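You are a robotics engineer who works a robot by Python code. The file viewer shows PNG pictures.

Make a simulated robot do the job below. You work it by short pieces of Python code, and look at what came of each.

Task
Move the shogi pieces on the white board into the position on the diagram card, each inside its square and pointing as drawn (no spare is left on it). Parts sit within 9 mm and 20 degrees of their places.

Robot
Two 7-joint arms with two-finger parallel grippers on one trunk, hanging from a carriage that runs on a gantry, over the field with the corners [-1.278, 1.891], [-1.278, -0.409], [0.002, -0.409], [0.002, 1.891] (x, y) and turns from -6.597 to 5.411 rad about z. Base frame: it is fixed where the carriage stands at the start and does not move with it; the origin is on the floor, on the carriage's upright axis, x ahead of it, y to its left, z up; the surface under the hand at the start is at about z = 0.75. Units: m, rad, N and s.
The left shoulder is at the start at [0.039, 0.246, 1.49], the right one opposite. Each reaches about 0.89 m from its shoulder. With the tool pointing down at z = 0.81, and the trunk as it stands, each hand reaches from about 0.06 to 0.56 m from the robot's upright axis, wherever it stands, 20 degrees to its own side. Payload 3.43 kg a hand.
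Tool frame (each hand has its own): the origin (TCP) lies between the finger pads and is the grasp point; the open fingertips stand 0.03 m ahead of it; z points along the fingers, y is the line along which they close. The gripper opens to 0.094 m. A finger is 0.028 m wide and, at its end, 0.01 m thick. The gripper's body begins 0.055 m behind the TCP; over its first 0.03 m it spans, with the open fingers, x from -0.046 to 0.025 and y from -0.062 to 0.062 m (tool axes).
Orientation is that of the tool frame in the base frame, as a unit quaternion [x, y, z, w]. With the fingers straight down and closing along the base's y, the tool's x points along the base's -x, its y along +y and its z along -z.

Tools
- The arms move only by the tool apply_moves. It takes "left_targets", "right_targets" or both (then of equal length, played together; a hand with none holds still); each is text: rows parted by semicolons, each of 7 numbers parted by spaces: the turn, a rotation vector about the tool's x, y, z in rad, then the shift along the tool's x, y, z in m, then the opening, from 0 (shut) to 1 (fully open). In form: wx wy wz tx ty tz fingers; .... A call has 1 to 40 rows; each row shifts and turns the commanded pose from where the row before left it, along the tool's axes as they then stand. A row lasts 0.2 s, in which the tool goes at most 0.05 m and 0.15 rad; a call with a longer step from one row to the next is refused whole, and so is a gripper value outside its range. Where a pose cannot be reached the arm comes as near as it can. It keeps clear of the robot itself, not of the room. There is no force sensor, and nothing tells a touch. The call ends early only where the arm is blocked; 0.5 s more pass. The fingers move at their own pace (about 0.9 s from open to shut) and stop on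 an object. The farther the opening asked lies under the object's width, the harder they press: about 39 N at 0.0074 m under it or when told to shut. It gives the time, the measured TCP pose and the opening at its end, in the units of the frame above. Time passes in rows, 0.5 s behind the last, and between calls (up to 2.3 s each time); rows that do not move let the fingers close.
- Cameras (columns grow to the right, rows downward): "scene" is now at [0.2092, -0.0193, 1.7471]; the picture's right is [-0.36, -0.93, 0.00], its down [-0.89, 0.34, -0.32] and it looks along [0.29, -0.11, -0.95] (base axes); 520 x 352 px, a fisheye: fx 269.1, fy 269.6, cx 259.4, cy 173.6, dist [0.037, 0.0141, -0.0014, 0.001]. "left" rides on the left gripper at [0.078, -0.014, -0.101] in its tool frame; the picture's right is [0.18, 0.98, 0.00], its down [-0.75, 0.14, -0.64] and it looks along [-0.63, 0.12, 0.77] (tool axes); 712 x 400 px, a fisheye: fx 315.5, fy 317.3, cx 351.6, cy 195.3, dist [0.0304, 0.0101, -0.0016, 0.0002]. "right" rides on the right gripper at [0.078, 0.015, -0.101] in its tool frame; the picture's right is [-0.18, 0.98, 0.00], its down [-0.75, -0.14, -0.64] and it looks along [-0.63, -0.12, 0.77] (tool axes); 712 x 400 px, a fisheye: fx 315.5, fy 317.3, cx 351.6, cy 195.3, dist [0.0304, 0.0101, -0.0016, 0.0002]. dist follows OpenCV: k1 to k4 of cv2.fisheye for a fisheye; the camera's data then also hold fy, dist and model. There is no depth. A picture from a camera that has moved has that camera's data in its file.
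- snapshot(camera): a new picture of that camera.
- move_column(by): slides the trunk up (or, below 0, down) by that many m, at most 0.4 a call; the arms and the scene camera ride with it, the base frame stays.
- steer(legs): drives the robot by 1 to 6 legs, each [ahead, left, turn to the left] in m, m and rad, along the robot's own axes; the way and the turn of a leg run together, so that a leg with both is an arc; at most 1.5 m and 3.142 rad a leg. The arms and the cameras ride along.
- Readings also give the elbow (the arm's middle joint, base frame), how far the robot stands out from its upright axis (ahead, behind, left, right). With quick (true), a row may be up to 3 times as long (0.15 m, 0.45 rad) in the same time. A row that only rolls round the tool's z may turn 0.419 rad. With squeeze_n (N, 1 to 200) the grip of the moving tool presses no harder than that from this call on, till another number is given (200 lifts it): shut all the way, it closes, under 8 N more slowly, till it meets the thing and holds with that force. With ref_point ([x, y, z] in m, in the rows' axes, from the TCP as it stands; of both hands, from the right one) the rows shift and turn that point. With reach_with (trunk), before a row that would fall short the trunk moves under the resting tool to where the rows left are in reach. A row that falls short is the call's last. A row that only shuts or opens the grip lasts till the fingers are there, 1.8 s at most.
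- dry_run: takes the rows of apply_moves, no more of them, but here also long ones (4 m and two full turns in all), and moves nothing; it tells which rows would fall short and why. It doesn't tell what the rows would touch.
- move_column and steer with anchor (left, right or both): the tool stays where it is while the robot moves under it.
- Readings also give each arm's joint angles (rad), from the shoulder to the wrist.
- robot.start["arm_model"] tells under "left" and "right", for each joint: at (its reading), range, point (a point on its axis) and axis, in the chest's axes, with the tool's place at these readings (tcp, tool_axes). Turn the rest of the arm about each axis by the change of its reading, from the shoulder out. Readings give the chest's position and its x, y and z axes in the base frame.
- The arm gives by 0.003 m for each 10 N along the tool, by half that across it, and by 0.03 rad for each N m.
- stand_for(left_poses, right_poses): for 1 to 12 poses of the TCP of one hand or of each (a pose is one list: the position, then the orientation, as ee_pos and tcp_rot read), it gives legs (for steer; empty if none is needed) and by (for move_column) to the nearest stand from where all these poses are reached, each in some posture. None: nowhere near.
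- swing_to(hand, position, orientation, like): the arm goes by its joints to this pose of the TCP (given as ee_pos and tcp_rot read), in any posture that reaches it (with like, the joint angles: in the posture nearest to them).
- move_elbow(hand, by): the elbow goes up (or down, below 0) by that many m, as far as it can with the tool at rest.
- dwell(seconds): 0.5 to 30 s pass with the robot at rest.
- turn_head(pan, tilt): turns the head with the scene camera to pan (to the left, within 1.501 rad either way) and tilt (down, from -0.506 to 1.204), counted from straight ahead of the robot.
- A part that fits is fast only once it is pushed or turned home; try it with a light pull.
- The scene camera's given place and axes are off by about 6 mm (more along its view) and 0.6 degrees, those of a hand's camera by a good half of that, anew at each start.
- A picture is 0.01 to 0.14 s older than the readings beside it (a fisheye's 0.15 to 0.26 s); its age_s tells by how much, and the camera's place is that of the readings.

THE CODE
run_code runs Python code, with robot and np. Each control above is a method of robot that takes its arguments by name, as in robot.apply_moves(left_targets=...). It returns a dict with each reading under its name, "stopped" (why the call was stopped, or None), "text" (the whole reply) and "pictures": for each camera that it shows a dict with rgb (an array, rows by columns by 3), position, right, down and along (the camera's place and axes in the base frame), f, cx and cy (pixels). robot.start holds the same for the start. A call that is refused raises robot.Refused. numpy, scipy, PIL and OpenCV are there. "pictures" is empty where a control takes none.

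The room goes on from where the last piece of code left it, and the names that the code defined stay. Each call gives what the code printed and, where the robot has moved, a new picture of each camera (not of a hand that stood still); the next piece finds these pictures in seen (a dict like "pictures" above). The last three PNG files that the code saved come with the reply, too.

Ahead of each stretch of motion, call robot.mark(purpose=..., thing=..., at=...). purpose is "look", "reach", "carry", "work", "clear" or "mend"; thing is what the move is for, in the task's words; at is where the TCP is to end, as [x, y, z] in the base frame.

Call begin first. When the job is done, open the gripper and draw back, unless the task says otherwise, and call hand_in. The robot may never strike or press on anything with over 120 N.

Request:
begin()

```text
The code runs in /workdir/runs/start0.
t: 0.0
left_ee_pos: [0.4563, 0.0779, 1.0067]
left_tcp_rot: [0.0, 1.0, 0.0, 0.0]
left_opening: 0.0939
left_joint angles: [0.161, -0.066, -0.374, 1.578, -0.012, -1.752, 0.391]
left_elbow: [0.1236, 0.213, 1.1615]
right_ee_pos: [0.4877, -0.3808, 1.0102]
right_tcp_rot: [-0.001, 1.0, 0.0, 0.0]
right_opening: 0.094
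right_joint angles: [0.229, 0.052, 0.326, 1.513, -0.143, -1.747, -0.187]
right_elbow: [0.1423, -0.2729, 1.1691]
trunk travel left (down, up): [-0.643, 0.138]
robot x, y, heading: [0.0034, 0.0008, 0.004]
stands out: [0.536, 0.094, 0.307, 0.442]
chest position: [-0.0001, 0.0003, 1.4903]
chest axes: [[1.0, 0.0, 0.0], [0.0, 1.0, 0.0], [0.0, 0.0, 1.0]]
head pan, tilt: [-0.365, 1.25]
at 0 s; pictures: scene, right, left
```

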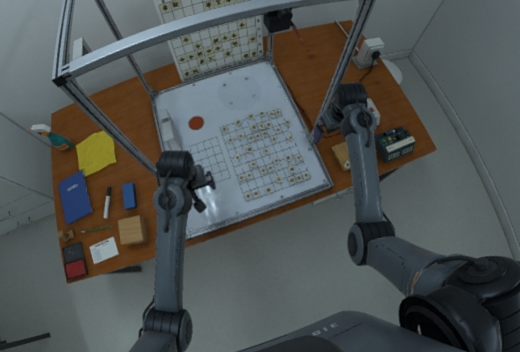

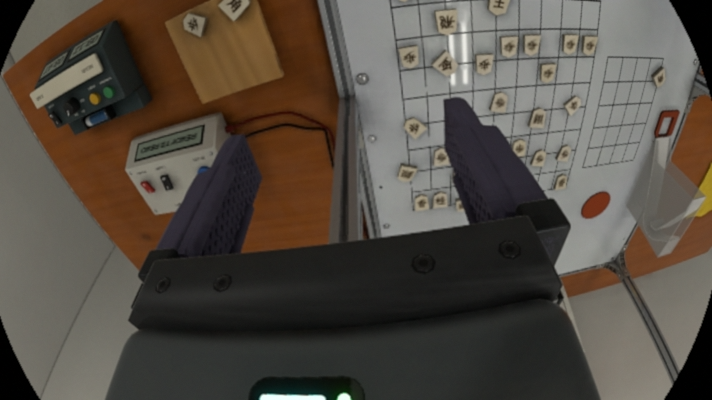

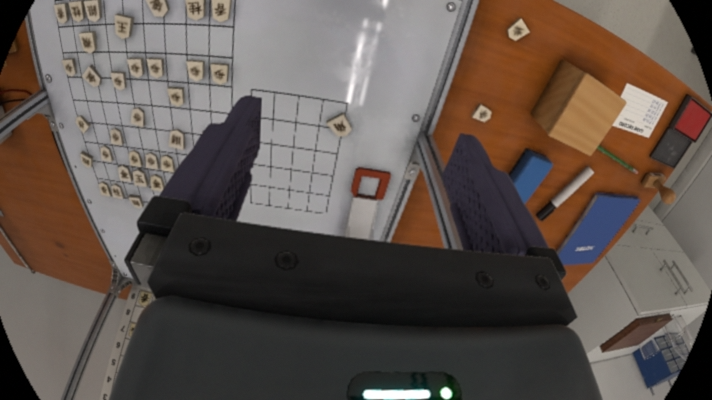

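```python
import cv2, os, json
from PIL import Image
print(robot.start.keys())
for k,v in robot.start.items():
    if k not in('pictures',): print(k, v)
for n,p in robot.start['pictures'].items():
    print(n,{k:v for k,v in p.items() if k!='rgb'})
print(os.getcwd(), os.listdir('.'))
def up(img,name,box=None,s=3):
    if box: img=img[box[1]:box[3],box[0]:box[2]]
    Image.fromarray(cv2.resize(img,None,fx=s,fy=s,interpolation=cv2.INTER_CUBIC)).save(name)
P0=robot.start['pictures']
up(P0['scene']['rgb'],'a.png',(120,0,400,250),5)
up(P0['left']['rgb'],'b.png',None,2)
up(P0['right']['rgb'],'c.png',None,2)
```

```text
dict_keys(['stopped', 'text', 't', 'left_ee_pos', 'left_tcp_rot', 'left_opening', 'left_joint angles', 'left_elbow', 'right_ee_pos', 'right_tcp_rot', 'right_opening', 'right_joint angles', 'right_elbow', 'trunk travel left (down, up)', 'robot x, y, heading', 'stands out', 'chest position', 'chest axes', 'head pan, tilt', 'pictures', 'arm_model'])
stopped None
text t: 0.0
left_ee_pos: [0.4563, 0.0779, 1.0067]
left_tcp_rot: [0.0, 1.0, 0.0, 0.0]
left_opening: 0.0939
left_joint angles: [0.161, -0.066, -0.374, 1.578, -0.012, -1.752, 0.391]
left_elbow: [0.1236, 0.213, 1.1615]
right_ee_pos: [0.4877, -0.3808, 1.0102]
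right_tcp_rot: [-0.001, 1.0, 0.0, 0.0]
right_opening: 0.094
right_joint angles: [0.229, 0.052, 0.326, 1.513, -0.143, -1.747, -0.187]
right_elbow: [0.1423, -0.2729, 1.1691]
trunk travel left (down, up): [-0.643, 0.138]
robot x, y, heading: [0.0034, 0.0008, 0.004]
stands out: [0.536, 0.094, 0.307, 0.442]
chest position: [-0.0001, 0.0003, 1.4903]
chest axes: [[1.0, 0.0, 0.0], [0.0, 1.0, 0.0], [0.0, 0.0, 1.0]]
head pan, tilt: [-0.365, 1.25]
t 0.0
left_ee_pos [0.4563, 0.0779, 1.0067]
left_tcp_rot [0.0, 1.0, 0.0, 0.0]
left_opening 0.0939
left_joint angles [0.161, -0.066, -0.374, 1.578, -0.012, -1.752, 0.391]
left_elbow [0.1236, 0.213, 1.1615]
right_ee_pos [0.4877, -0.3808, 1.0102]
right_tcp_rot [-0.001, 1.0, 0.0, 0.0]
right_opening 0.094
right_joint angles [0.229, 0.052, 0.326, 1.513, -0.143, -1.747, -0.187]
right_elbow [0.1423, -0.2729, 1.1691]
trunk travel left (down, up) [-0.643, 0.138]
robot x, y, heading [0.0034, 0.0008, 0.004]
stands out [0.536, 0.094, 0.307, 0.442]
chest position [-0.0001, 0.0003, 1.4903]
chest axes [[1.0, 0.0, 0.0], [0.0, 1.0, 0.0], [0.0, 0.0, 1.0]]
head pan, tilt [-0.365, 1.25]
arm_model {'left': {'at': [0.16092, -0.06597, -0.3728, 1.5783, -0.01239, -1.75214, 0.39078], 'range': [[-1.15192, 2.96706], [-0.40143, 2.56563], [-2.56563, 2.56563], [0.03491, 2.51327], [-1.46608, 1.46608], [-2.00713, 2.00713], [-3.00197, 3.00197]], 'point': [[0.04, 0.1732, 0.0], [0.04, 0.2462, 0.0], [0.0563, 0.2395, -0.1001], [0.1228, 0.2125, -0.3283], [0.3868, 0.1076, -0.308], [0.4579, 0.0783, -0.2939], [0.4579, 0.0783, -0.3489]], 'axis': [[0.0, -1.0, 0.0], [0.9871, 0.0, 0.1603], [-0.1599, 0.0659, 0.9849], [-0.3694, -0.9293, 0.0022], [-0.1668, 0.0687, 0.9836], [-0.3807, -0.9247, 0.0], [0.0, 0.0, 1.0]], 'slides': [False, False, False, False, False, False, False], 'tcp': [0.4579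, 0.0783, -0.4839], 'tool_axes': [[-1.0, -0.0001, 0.0], [-0.0001, 1.0, 0.0], [0.0, 0.0, -1.0]]}, 'right': {'at': [0.22794, 0.05201, 0.3255, 1.5125, -0.14364, -1.74655, -0.1871], 'range': [[-1.15192, 2.96706], [-0.40143, 2.56563], [-2.56563, 2.56563], [0.03491, 2.51327], [-1.46608, 1.46608], [-2.00713, 2.00713], [-3.00197, 3.00197]], 'point': [[0.04, -0.1732, 0.0], [0.04, -0.2462, 0.0], [0.0629, -0.2515, -0.0989], [0.1452, -0.2738, -0.3224], [0.414, -0.3659, -0.3042], [0.4896, -0.3802, -0.2905], [0.4896, -0.3803, -0.3455]], 'axis': [[0.0, -1.0, 0.0], [-0.9742, 0.0, -0.2259], [0.2256, -0.052, -0.9728], [-0.3227, -0.9462, -0.0243], [0.1716, -0.0333, -0.9846], [-0.1861, -0.9825, 0.0008], [-0.0001, -0.0008, -1.0]], 'slides': [False, False, False, False, False, False, False], 'tcp': [0.4896, -0.3804, -0.4805], 'tool_axes': [[-1.0, 0.0001, 0.0001], [0.0001, 1.0, -0.0008], [-0.0001, -0.0008, -1.0]]}}
scene {'position': array([ 0.2092, -0.0193,  1.7471]), 'right': array([-0.3564, -0.9343,  0.    ]), 'down': array([-0.8867,  0.3382, -0.3153]), 'along': array([ 0.2946, -0.1124, -0.949 ]), 'f': 269.1, 'cx': 259.4, 'cy': 173.6, 'fy': 269.6, 'dist': array([ 0.037 ,  0.0141, -0.0014,  0.001 ]), 'model': 'fisheye', 'age_s': 0.226}
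right {'position': array([ 0.4103, -0.366 ,  1.1111]), 'right': array([ 0.1853,  0.9827, -0.0016]), 'down': array([ 0.7533, -0.141 ,  0.6424]), 'along': array([ 0.631 , -0.1203, -0.7664]), 'f': 315.5, 'cx': 351.6, 'cy': 195.3, 'fy': 317.3, 'dist': array([ 0.0304,  0.0101, -0.0016,  0.0002]), 'model': 'fisheye', 'age_s': 0.25}
left {'position': array([0.3781, 0.0638, 1.1083]), 'right': array([-1.821e-01,  9.833e-01,  3.000e-04]), 'down': array([0.754 , 0.1395, 0.6419]), 'along': array([ 0.6311,  0.1172, -0.7668]), 'f': 315.5, 'cx': 351.6, 'cy': 195.3, 'fy': 317.3, 'dist': array([ 0.0304,  0.0101, -0.0016,  0.0002]), 'model': 'fisheye', 'age_s': 0.18}
/workdir/runs/start0 ['now.json', '.link', '.new', '.mark', '.shown', 'printed.txt', 'pics']
at 0 s; pictures: a.png, b.png, c.png
```

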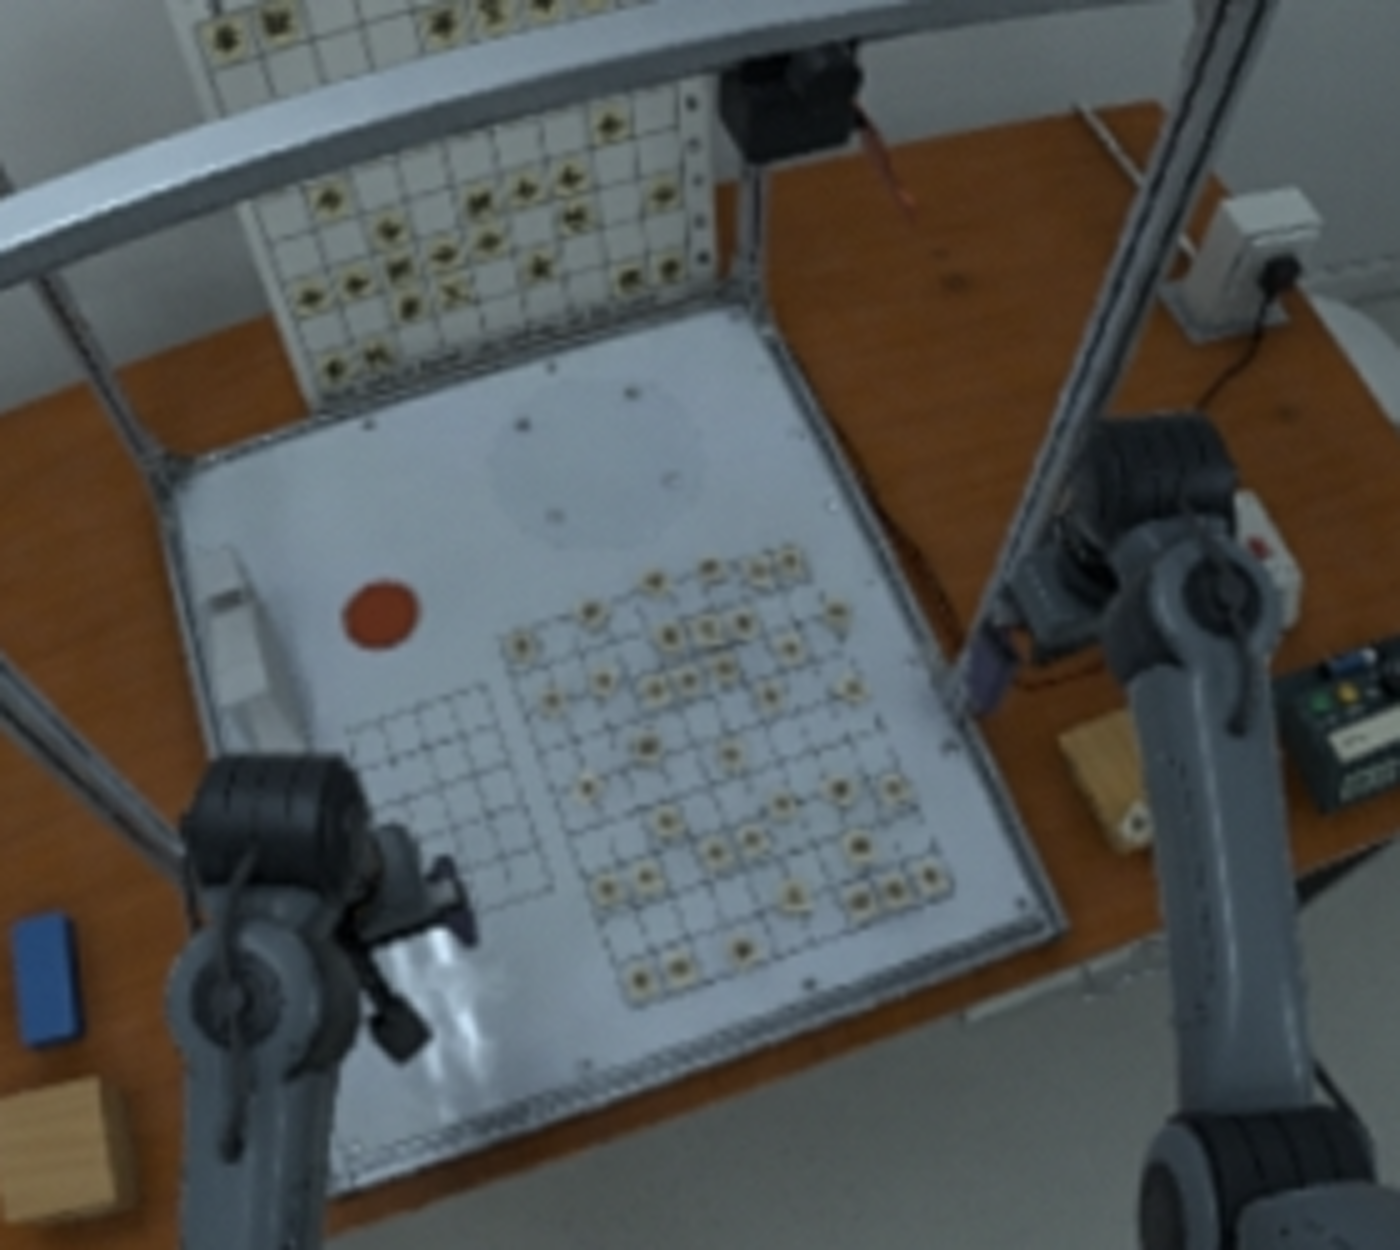

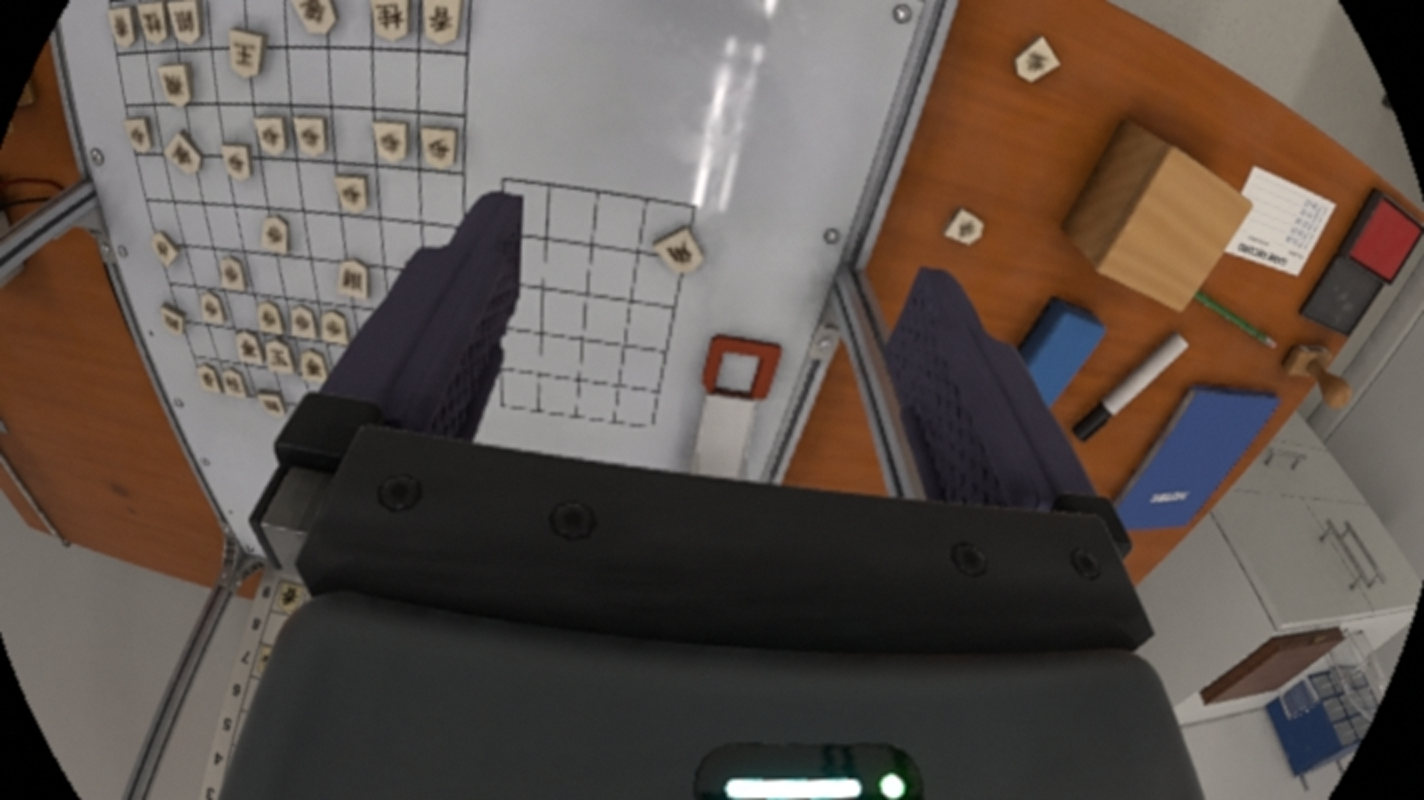

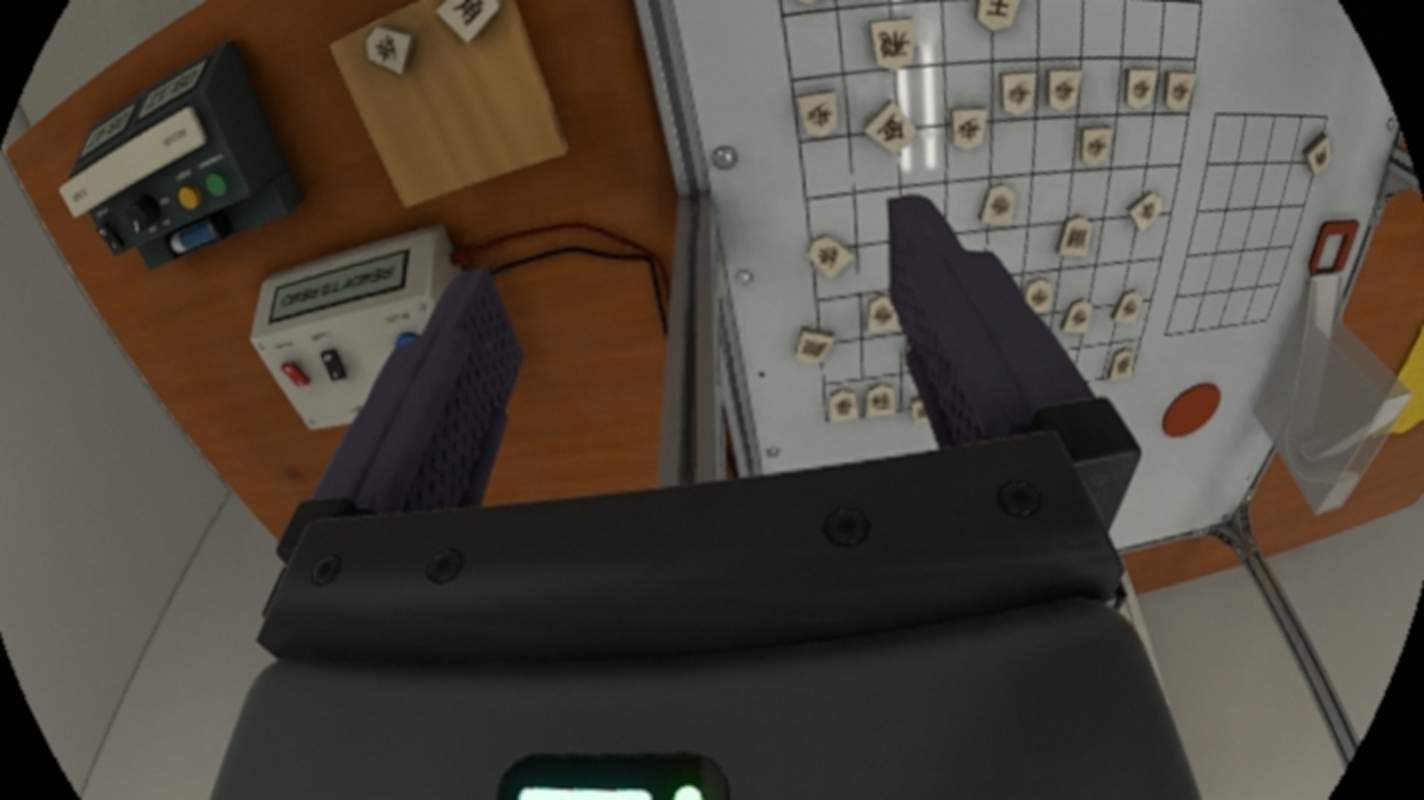

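```python
from scipy.spatial.transform import Rotation as Rot
def proj(c,P):
    P=np.asarray(P,float); d=P-c['position']
    x=d@c['right']; y=d@c['down']; z=d@c['along']
    r=np.hypot(x,y); th=np.arctan2(r,z); k=c['dist']
    td=th*(1+k[0]*th**2+k[1]*th**4+k[2]*th**6+k[3]*th**8)
    s=td/np.maximum(r,1e-12)
    return np.stack([c['f']*x*s+c['cx'],c['fy']*y*s+c['cy']],-1)
def ray(c,uv):
    uv=np.asarray(uv,float)
    a=(uv[...,0]-c['cx'])/c['f']; b=(uv[...,1]-c['cy'])/c['fy']
    td=np.hypot(a,b); th=td.copy(); k=c['dist']
    for i in range(20):
        th=th-(th*(1+k[0]*th**2+k[1]*th**4+k[2]*th**6+k[3]*th**8)-td)/(1+3*k[0]*th**2+5*k[1]*th**4+7*k[2]*th**6+9*k[3]*th**8)
    s=np.sin(th)/np.maximum(td,1e-12)
    return (a*s)[...,None]*c['right']+(b*s)[...,None]*c['down']+np.cos(th)[...,None]*c['along']
def onz(c,uv,z):
    r=ray(c,uv); t=(z-c['position'][2])/r[...,2]
    return c['position']+r*t[...,None]
def tri(obs):
    A=np.zeros((3,3));b=np.zeros(3)
    for c,uv in obs:
        r=ray(c,uv); M=np.eye(3)-np.outer(r,r); A+=M; b+=M@c['position']
    p=np.linalg.solve(A,b)
    return p,[np.round(proj(c,p)-np.array(uv),1) for c,uv in obs]
def topview(c,z,x0,x1,y0,y1,res=0.0005,grid=None):
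    # up = +x, left = +y
    xs=np.arange(x1,x0,-res); ys=np.arange(y1,y0,-res)
    X,Y=np.meshgrid(xs,ys,indexing='ij')
    uv=proj(c,np.stack([X,Y,np.full_like(X,z)],-1)).astype(np.float32)
    im=cv2.remap(c['rgb'],uv[...,0],uv[...,1],cv2.INTER_CUBIC)
    if grid:
        im=im.copy()
        for gx in np.arange(np.ceil(x0/grid)*grid,x1,grid):
            r=int(round((x1-gx)/res)); cv2.line(im,(0,r),(12,r),(255,0,0),1); cv2.putText(im,'%.2f'%gx,(14,r+4),0,0.4,(255,0,0),1)
        for gy in np.arange(np.ceil(y0/grid)*grid,y1,grid):
            r=int(round((y1-gy)/res)); cv2.line(im,(r,0),(r,12),(255,0,0),1); cv2.putText(im,'%.2f'%gy,(r-16,24),0,0.4,(255,0,0),1)
    return im
def save(im,n): Image.fromarray(im).save(n)
S,L,R_=P0['scene'],P0['left'],P0['right']
# small grid corners
print(tri([(L,(503/2,179/2)),(R_,(1215/2,114/2))]))
print(tri([(L,(696/2,206/2)),(R_,(1326/2,117/2))]))
print(tri([(L,(501/2,406/2)),(R_,(1166/2,335/2)),(S,(120+487/5,684/5))]))
print(tri([(L,(96/2,157/2)),(R_,(724/2,156/2)),(S,(120+950/5,746/5))]))
for n,c in (('a',S),('b',L),('c',R_)):
    save(topview(c,0.76,0.25,0.95,-0.5,0.35,0.0007,0.05),n+'.png')
```

```text
(array([ 0.53422382, -0.03350741,  0.74418276]), [array([-0. ,  0.7]), array([-0.1, -0.7])])
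(array([0.53464882, 0.08826775, 0.74352612]), [array([-0.1,  0.9]), array([-0.1, -0.8])])
(array([ 0.72712767, -0.03326428,  0.74429095]), [array([1.4, 2.4]), array([-0.7,  1.4]), array([0.8, 1.2])])
(array([ 0.53687037, -0.37381505,  0.74788922]), [array([1.6, 2.6]), array([3.4, 1.3]), array([1.9, 1. ])])
at 0 s; pictures: a.png, b.png, c.png
```

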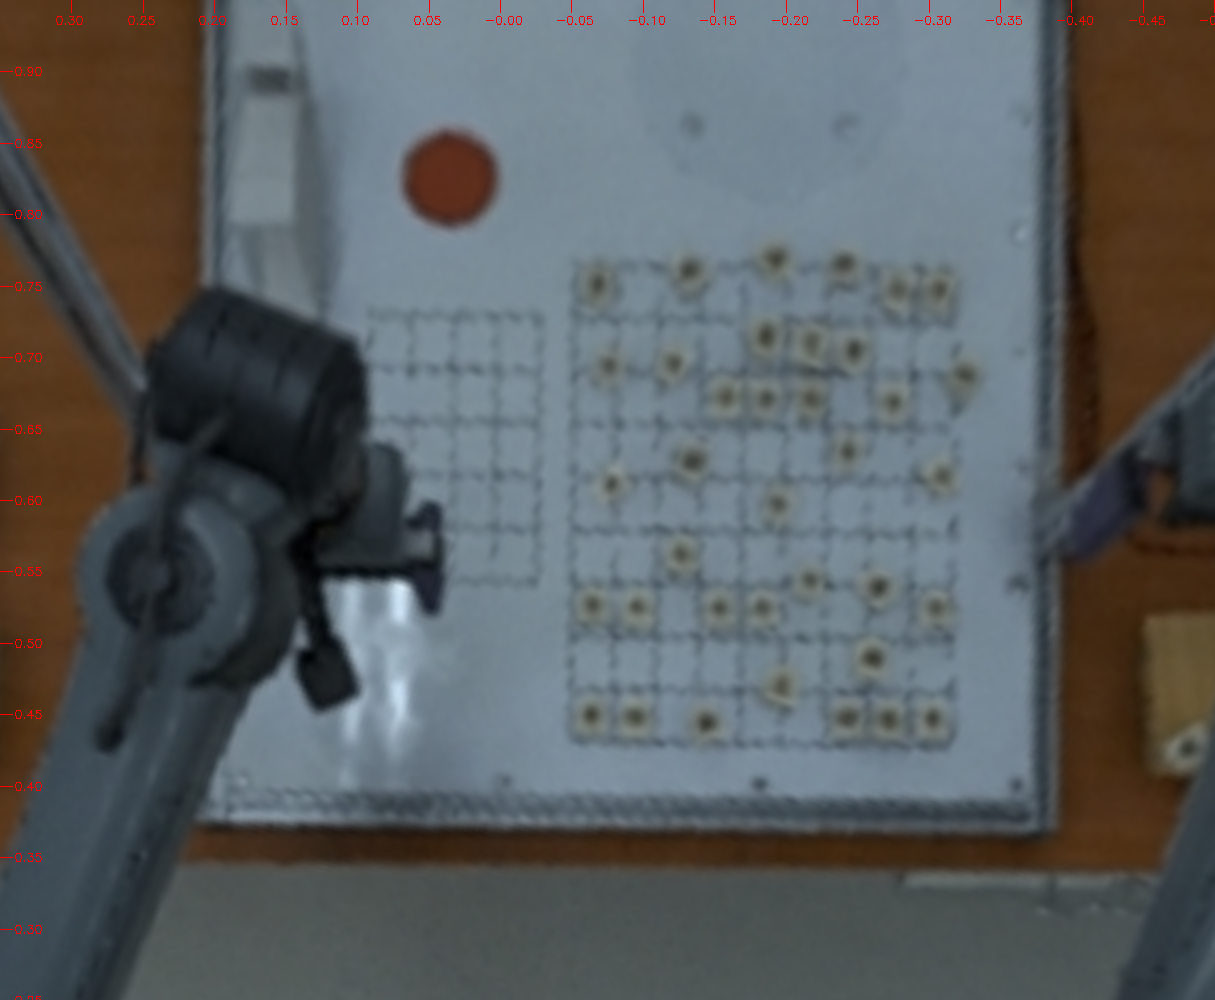

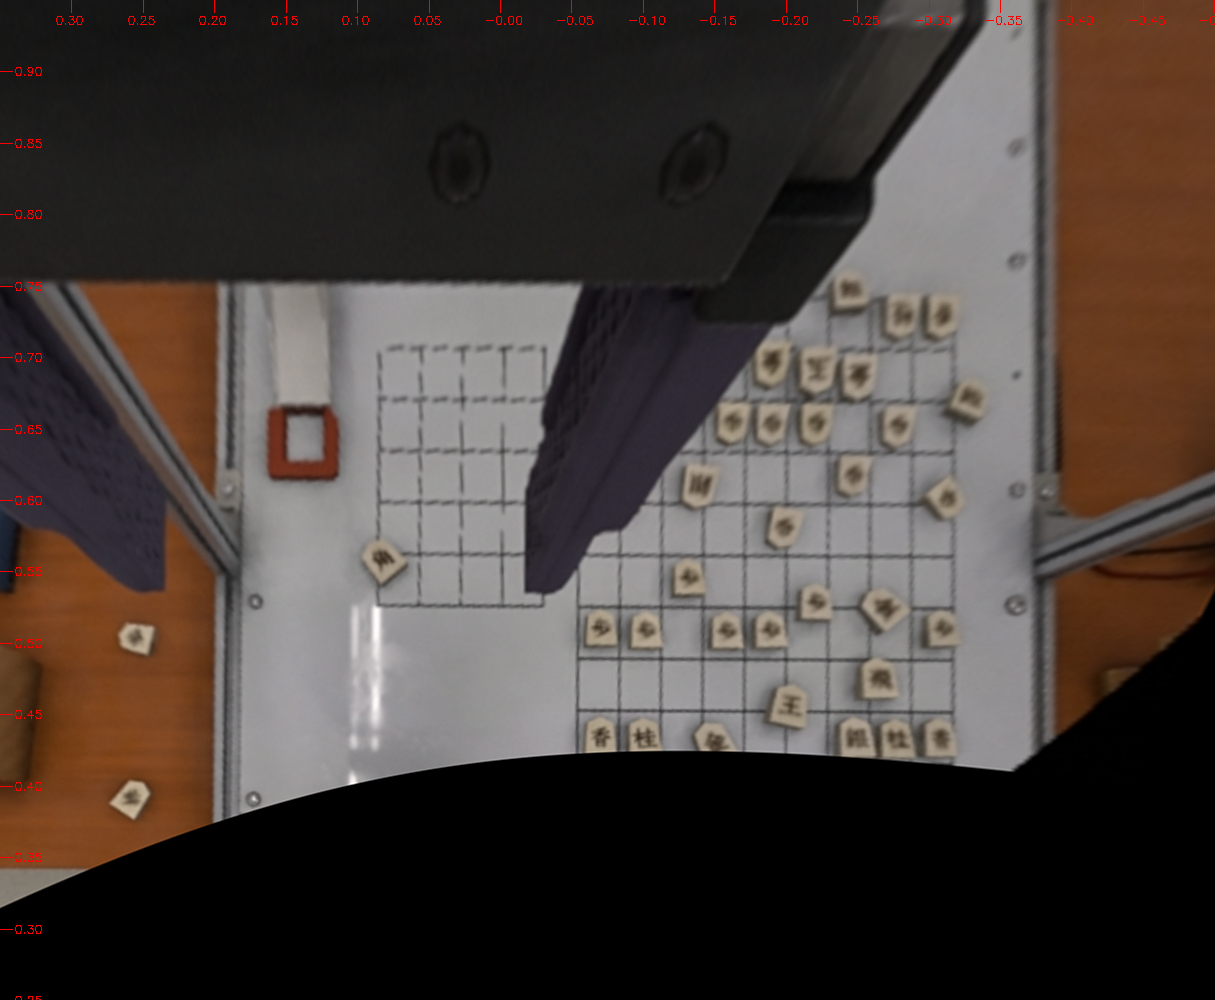

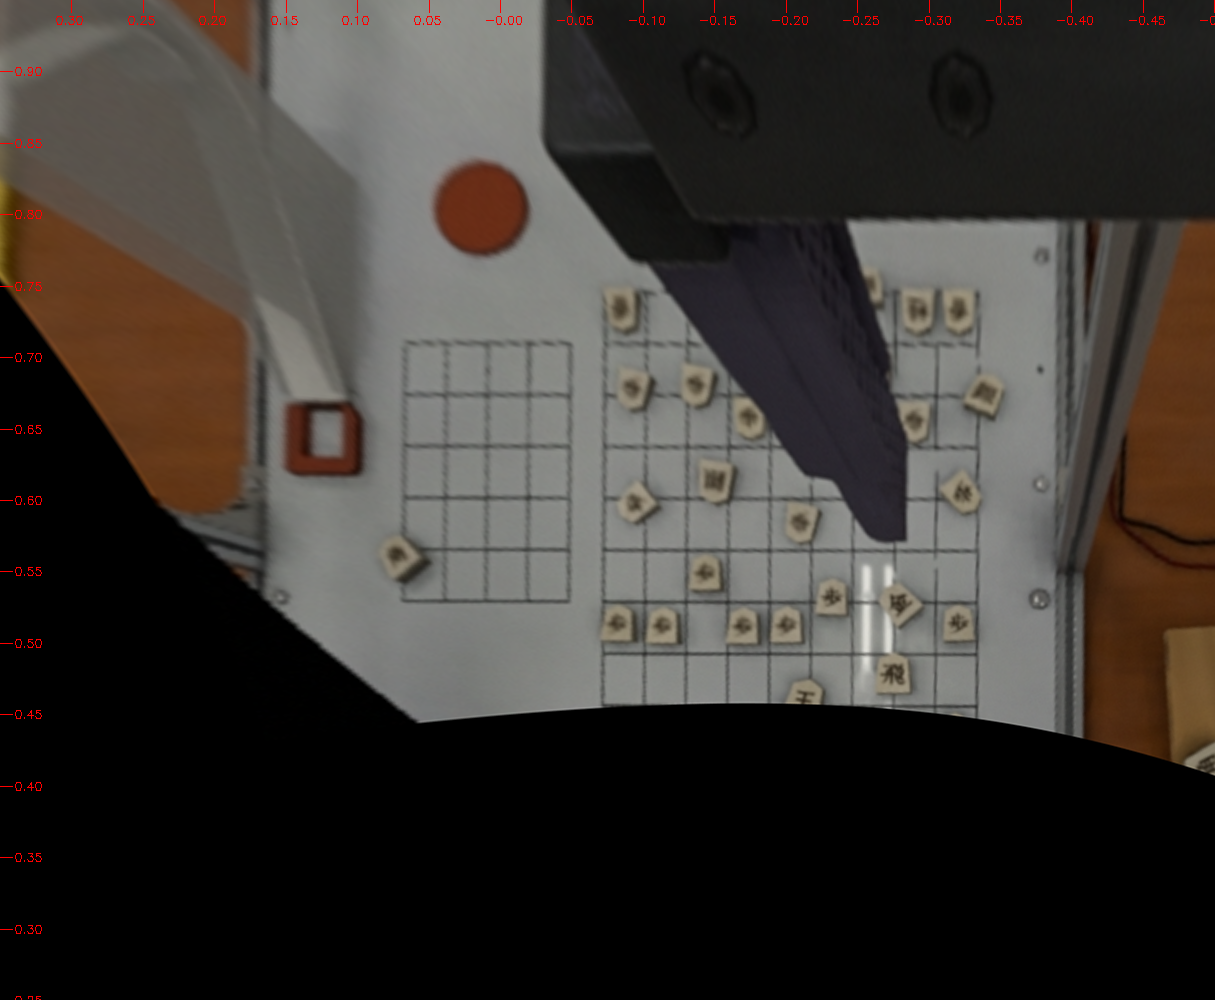

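```python
robot.mark(purpose="look",thing="diagram card",at=[0.456,0.078,1.007])
r=robot.turn_head(pan=-0.15,tilt=0.95)
print(r['text'])
def snap(cam,n=1):
    ims=[]
    for i in range(n):
        c=robot.snapshot(camera=cam)['pictures'][cam]; ims.append(c['rgb'].astype(np.float32))
    c=dict(c); c['rgb']=np.clip(np.mean(ims,0)+0.5,0,255).astype(np.uint8); return c
S1=snap('scene',6)
print({k:v for k,v in S1.items() if k!='rgb'})
up(S1['rgb'],'a.png',None,3)
up(S1['rgb'],'b.png',(160,20,340,180),7)
```

```text
t: 1.2
left_ee_pos: [0.4563, 0.0779, 1.0067]
left_tcp_rot: [0.0, 1.0, 0.0, 0.0]
left_opening: 0.0939
left_joint angles: [0.161, -0.066, -0.374, 1.578, -0.012, -1.752, 0.391]
left_elbow: [0.1236, 0.213, 1.1615]
right_ee_pos: [0.4877, -0.3808, 1.0102]
right_tcp_rot: [-0.001, 1.0, 0.0, 0.0]
right_opening: 0.094
right_joint angles: [0.229, 0.052, 0.326, 1.513, -0.143, -1.747, -0.187]
right_elbow: [0.1423, -0.2729, 1.1691]
trunk travel left (down, up): [-0.643, 0.138]
robot x, y, heading: [0.0034, 0.0008, 0.004]
stands out: [0.536, 0.094, 0.307, 0.442]
chest position: [-0.0001, 0.0003, 1.4903]
chest axes: [[1.0, 0.0, 0.0], [0.0, 1.0, 0.0], [0.0, 0.0, 1.0]]
head pan, tilt: [-0.152, 0.949]
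{'position': array([ 0.234 , -0.0115,  1.7668]), 'right': array([-0.1509, -0.9885,  0.    ]), 'down': array([-0.8038,  0.1227, -0.582 ]), 'along': array([ 0.5754, -0.0879, -0.8132]), 'f': 269.1, 'cx': 259.4, 'cy': 173.6, 'fy': 269.6, 'dist': array([ 0.037 ,  0.0141, -0.0014,  0.001 ]), 'model': 'fisheye', 'age_s': 0.229}
at 1 s; pictures: scene, a.png, b.png
```

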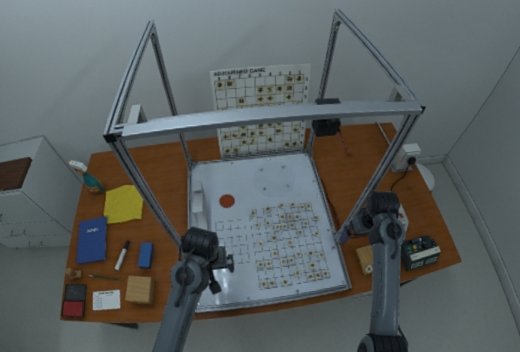

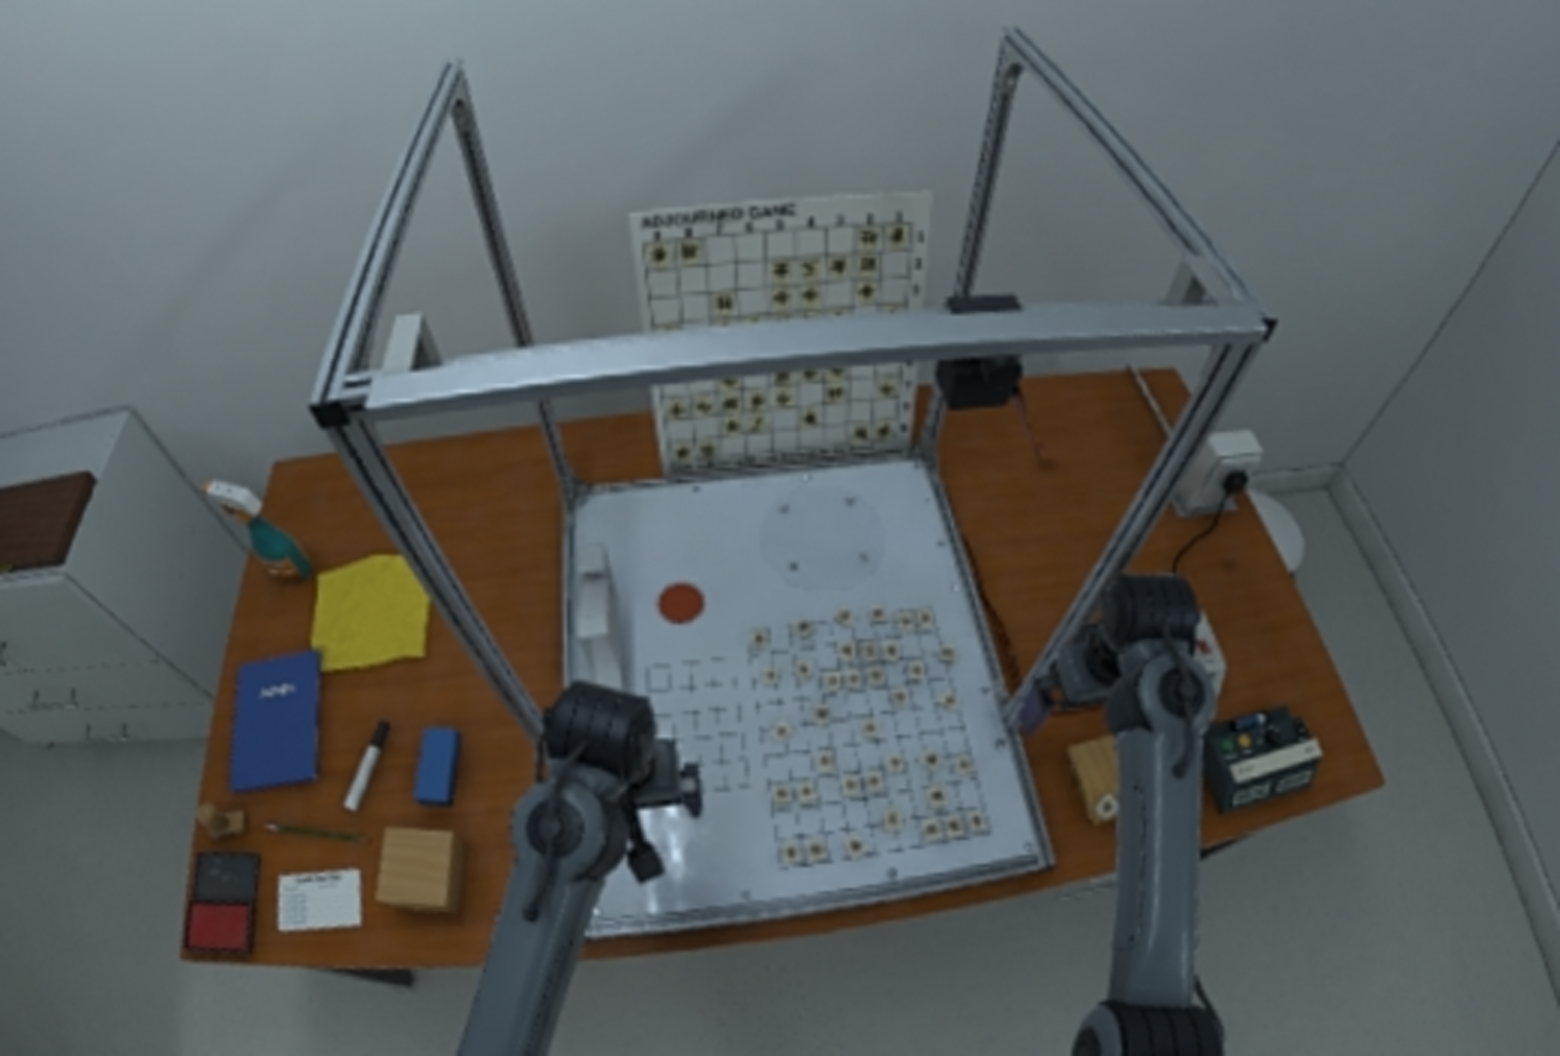

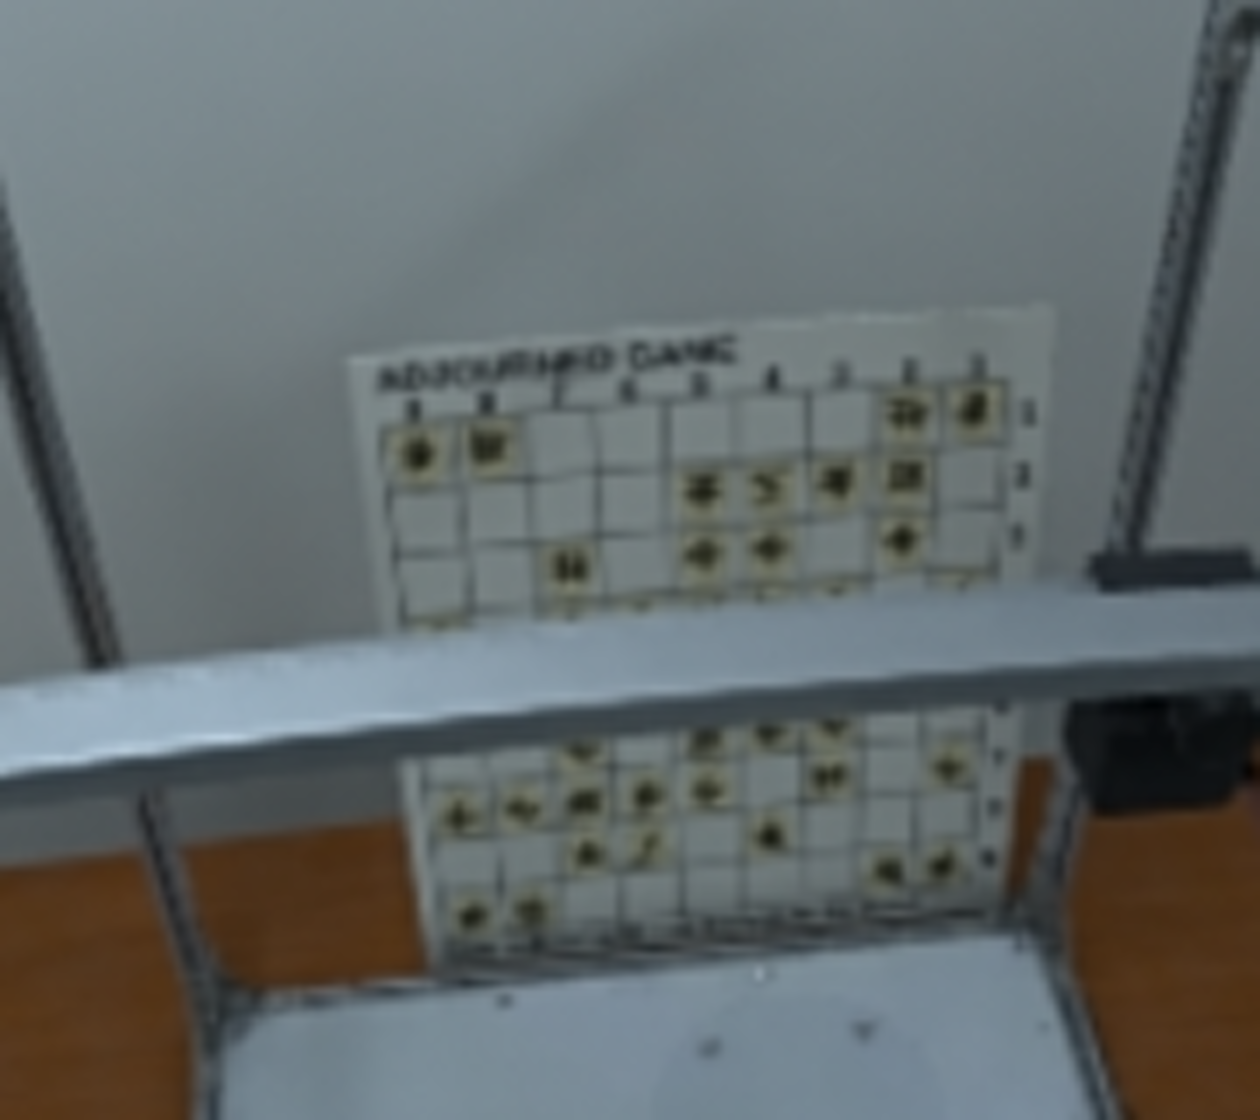

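```python
def onx(c,uv,x):
    r=ray(c,uv); t=(x-c['position'][0])/r[...,0]
    return c['position']+r*t[...,None]
def ony(c,uv,y):
    r=ray(c,uv); t=(y-c['position'][1])/r[...,1]
    return c['position']+r*t[...,None]
for nm,uv in dict(rpost=(1012,725),bl=(572,490),br=(925,455),fr=(1050,865),cardbl=(665,473),cardbr=(912,447),tblr=(1385,783),tbl_bl=(272,462)).items():
    print(nm,onz(S1,np.array(uv)/3,0.75).round(3))
for nm,uv in dict(tl=(335,412),tr=(1270,327),tl2=(370,417),tl3=(372,375),tr2=(1240,345),tr3=(1245,308),cam1=(948,407),cam2=(1020,375),cam3=(940,365)).items():
    print(nm,onx(S1,np.array(uv)/3,0.56).round(3))
print(ony(S1,np.array((335,412))/3,0.19),ony(S1,np.array((1270,327))/3,-0.39))
print(ony(S1,np.array((455,65))/3,0.19),ony(S1,np.array((1010,30))/3,-0.39))
for nm,uv in dict(ctl=(628,213),ctr=(932,190)).items():
    for x in (1.08,1.12,1.16,1.2): print(nm,onx(S1,np.array(uv)/3,x).round(3))
def sideview(c,org,ex,ey,w,h,res):
    U,V=np.meshgrid(np.arange(0,w,res),np.arange(0,h,res))
    P=np.array(org)+U[...,None]*np.array(ex)+V[...,None]*np.array(ey)
    uv=proj(c,P).astype(np.float32)
    return cv2.remap(c['rgb'],uv[...,0],uv[...,1],cv2.INTER_CUBIC)
save(topview(S1,0.75,0.3,1.25,-0.8,0.7,0.001,0.1),'a.png')
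```

```text
rpost [ 0.568 -0.385  0.75 ]
bl [1.065 0.201 0.75 ]
br [ 1.05  -0.383  0.75 ]
fr [ 0.37  -0.382  0.75 ]
cardbl [1.076 0.046 0.75 ]
cardbr [ 1.07  -0.366  0.75 ]
tblr [ 0.34  -0.947  0.75 ]
tbl_bl [1.229 0.792 0.75 ]
tl [0.56  0.193 1.465]
tr [ 0.56  -0.394  1.458]
tl2 [0.56  0.174 1.457]
tl3 [0.56  0.161 1.488]
tr2 [ 0.56  -0.376  1.443]
tr3 [ 0.56  -0.363  1.476]
cam1 [ 0.56  -0.169  1.405]
cam2 [ 0.56  -0.212  1.429]
cam3 [ 0.56  -0.158  1.443]
[0.55524684 0.19       1.46989188] [ 0.5562883  -0.39        1.46186164]
[1.04242792 0.19       1.46965992] [ 1.05564868 -0.39        1.46045567]
ctl [1.08  0.04  1.239]
ctl [1.12  0.043 1.214]
ctl [1.16  0.045 1.189]
ctl [1.2   0.048 1.164]
ctr [ 1.08  -0.335  1.237]
ctr [ 1.12  -0.35   1.212]
ctr [ 1.16  -0.365  1.187]
ctr [ 1.2   -0.38   1.162]
at 1 s; pictures: a.png
```

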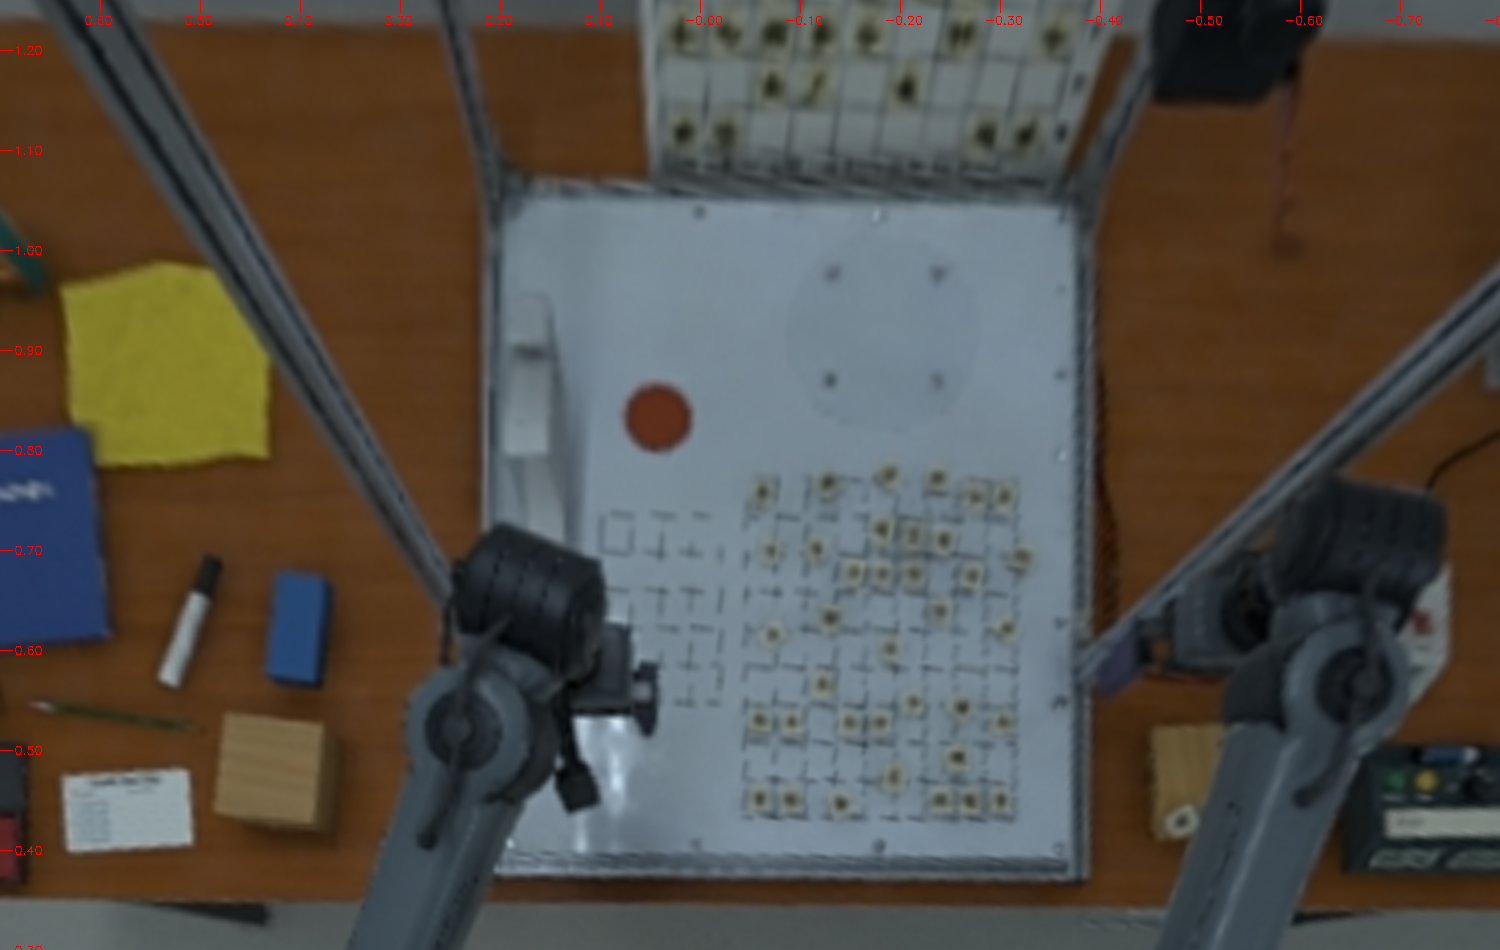

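```python
for uv in ((1340,485),(1545,900),(1420,610),(1270,540),(0,735),(210,700)): print(uv,onz(S1,np.array(uv)/3,0.0).round(2))
AM=robot.start['arm_model']
def fk(q,hand='left'):
    m=AM[hand]; R=np.eye(3); t=np.zeros(3); pts=[]
    for i in range(7):
        a=np.array(m['axis'][i]); a=a/np.linalg.norm(a); p=np.array(m['point'][i])
        pts.append(R@p+t)
        Ri=Rot.from_rotvec(a*(q[i]-m['at'][i])).as_matrix()
        t=R@(p-Ri@p)+t; R=R@Ri
    return R@np.array(m['tcp'])+t, R@np.array(m['tool_axes']).T, np.array(pts)
def Rdown(yaw):
    return Rot.from_euler('z',yaw).as_matrix()@np.diag([-1.,1,-1])
def quat(R): return Rot.from_matrix(R).as_quat().tolist()
poses=[[x,y,z]+quat(Rdown(0)) for x,y in ((0.44,-0.06),(0.44,-0.31),(0.77,-0.06),(0.77,-0.31),(0.56,0.08),(0.7,0.06)) for z in (0.777,0.86)]
print(robot.stand_for(left_poses=poses))
from scipy.optimize import least_squares
def ik(p,R,stand,q0,hand='left',w=0.02):
    x,y,h,z=stand; Rc=Rot.from_euler('z',h).as_matrix(); c=np.array([x,y,z])
    pl=Rc.T@(np.array(p)-c); Rl=Rc.T@R
    rg=np.array(AM[hand]['range']); mid=np.array(q0)
    def f(q):
        a,b,_=fk(q,hand)
        return np.r_[(a-pl)*10,Rot.from_matrix(b@Rl.T).as_rotvec()*2,w*(q-mid)*np.array([1,1,1,1,1,1,0.1])]
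    s=least_squares(f,np.clip(q0,rg[:,0]+0.06,rg[:,1]-0.06),bounds=(rg[:,0]+0.05,rg[:,1]-0.05))
    a,b,pts=fk(s.x,hand)
    return s.x,np.linalg.norm(a-pl),(Rc@pts.T).T+c
q0=np.array(AM['left']['at'])
for stand in ((0,-0.2,-0.8,1.28),(0,-0.25,-0.9,1.28)):
    print(stand)
    for ps in poses[::2]:
        q,e,pts=ik(ps[:3],Rdown(0),stand,q0)
        print(ps[:2],q.round(2),round(e,4),pts[3].round(2))
```

```text
(1340, 485) [ 1.35 -2.04  0.  ]
(1545, 900) [-0.06 -2.04  0.  ]
(1420, 610) [ 0.86 -2.07  0.  ]
(1270, 540) [ 1.19 -1.63  0.  ]
(0, 735) [1.06 2.23 0.  ]
(210, 700) [1.13 1.4  0.  ]
{'stopped': None, 'text': 'legs: [[0.0, -0.3, 0.0], [0.0, 0.0, -1.047]]\nby: -0.3', 'legs': [[0.0, -0.3, 0.0], [0.0, 0.0, -1.047]], 'by': -0.3, 'pictures': {}}
(0, -0.2, -0.8, 1.28)
[0.44, -0.06] [-0.41 -0.24  0.58  2.13  0.35 -1.67 -0.18] 0.0 [ 0.08 -0.02  0.96]
[0.44, -0.31] [-0.14  0.02 -0.05  1.87  0.09 -1.73  0.76] 0.0 [ 0.2  -0.04  0.94]
[0.77, -0.06] [ 0.42  0.38  0.7   0.98  0.09 -1.54 -0.07] 0.0 [ 0.41 -0.06  1.01]
[0.77, -0.31] [ 0.81  0.29  0.25  0.5  -0.03 -1.34  0.45] 0.0001 [ 0.46 -0.17  1.08]
[0.56, 0.08] [-0.07  0.01  1.03  1.75  0.41 -1.74 -0.64] 0.0 [ 0.22 -0.03  0.94]
[0.7, 0.06] [ 0.19  0.31  0.96  1.28  0.23 -1.64 -0.41] 0.0 [ 0.35 -0.02  0.97]
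(0, -0.25, -0.9, 1.28)
[0.44, -0.06] [-0.33 -0.35  0.91  2.13  0.53 -1.68 -0.58] 0.0 [ 0.09 -0.12  0.96]
[0.44, -0.31] [-0.31 -0.02  0.15  2.02  0.16 -1.71  0.59] 0.0 [ 0.17 -0.07  0.95]
[0.77, -0.06] [ 0.3   0.43  0.94  1.04  0.14 -1.56 -0.24] 0.0 [ 0.41 -0.11  1.  ]
[0.77, -0.31] [ 0.54  0.32  0.49  0.88  0.03 -1.5   0.29] 0.0 [ 0.43 -0.2   1.02]
[0.56, 0.08] [-0.06  0.05  1.3   1.69  0.46 -1.74 -0.86] 0.0 [ 0.25 -0.09  0.94]
[0.7, 0.06] [ 0.12  0.37  1.2   1.24  0.25 -1.63 -0.57] 0.0 [ 0.37 -0.07  0.98]
at 1 s; pictures: scene
```

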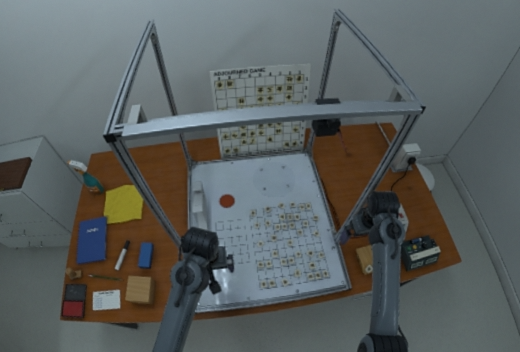

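```python
robot.mark(purpose="reach",thing="shogi pieces on the white board",at=[0.456,0.078,1.007])
h=-0.9
d=Rot.from_euler('z',-h).as_matrix()@np.array([-0.006,-0.22,0])
r=robot.steer(legs=[[0,0,h],[float(d[0]),float(d[1]),0]],anchor='left')
print(r['text'])
```

```text
t: 9.3
left_ee_pos: [0.4561, 0.078, 1.0066]
left_tcp_rot: [0.0, 1.0, -0.001, -0.001]
left_opening: 0.0939
left_joint angles: [-0.389, -0.216, 0.567, 2.168, 0.246, -1.731, 0.051]
left_elbow: [0.1054, 0.1656, 1.1678]
right_ee_pos: [0.008, -0.622, 1.0097]
right_tcp_rot: [0.432, 0.902, 0.001, 0.0]
right_opening: 0.094
right_joint angles: [0.229, 0.052, 0.326, 1.513, -0.143, -1.747, -0.187]
right_elbow: [-0.1234, -0.2871, 1.1653]
trunk travel left (down, up): [-0.643, 0.138]
robot x, y, heading: [-0.0022, -0.0036, -0.896]
stands out: [0.536, 0.138, 0.463, 0.442]
chest position: [-0.0012, -0.0021, 1.491]
chest axes: [[0.6259, -0.7799, 0.0], [0.7799, 0.6259, 0.0], [0.0, 0.0, 1.0]]
head pan, tilt: [-0.152, 0.949]
cut short: leg 2
at 9 s; pictures: scene, right
```

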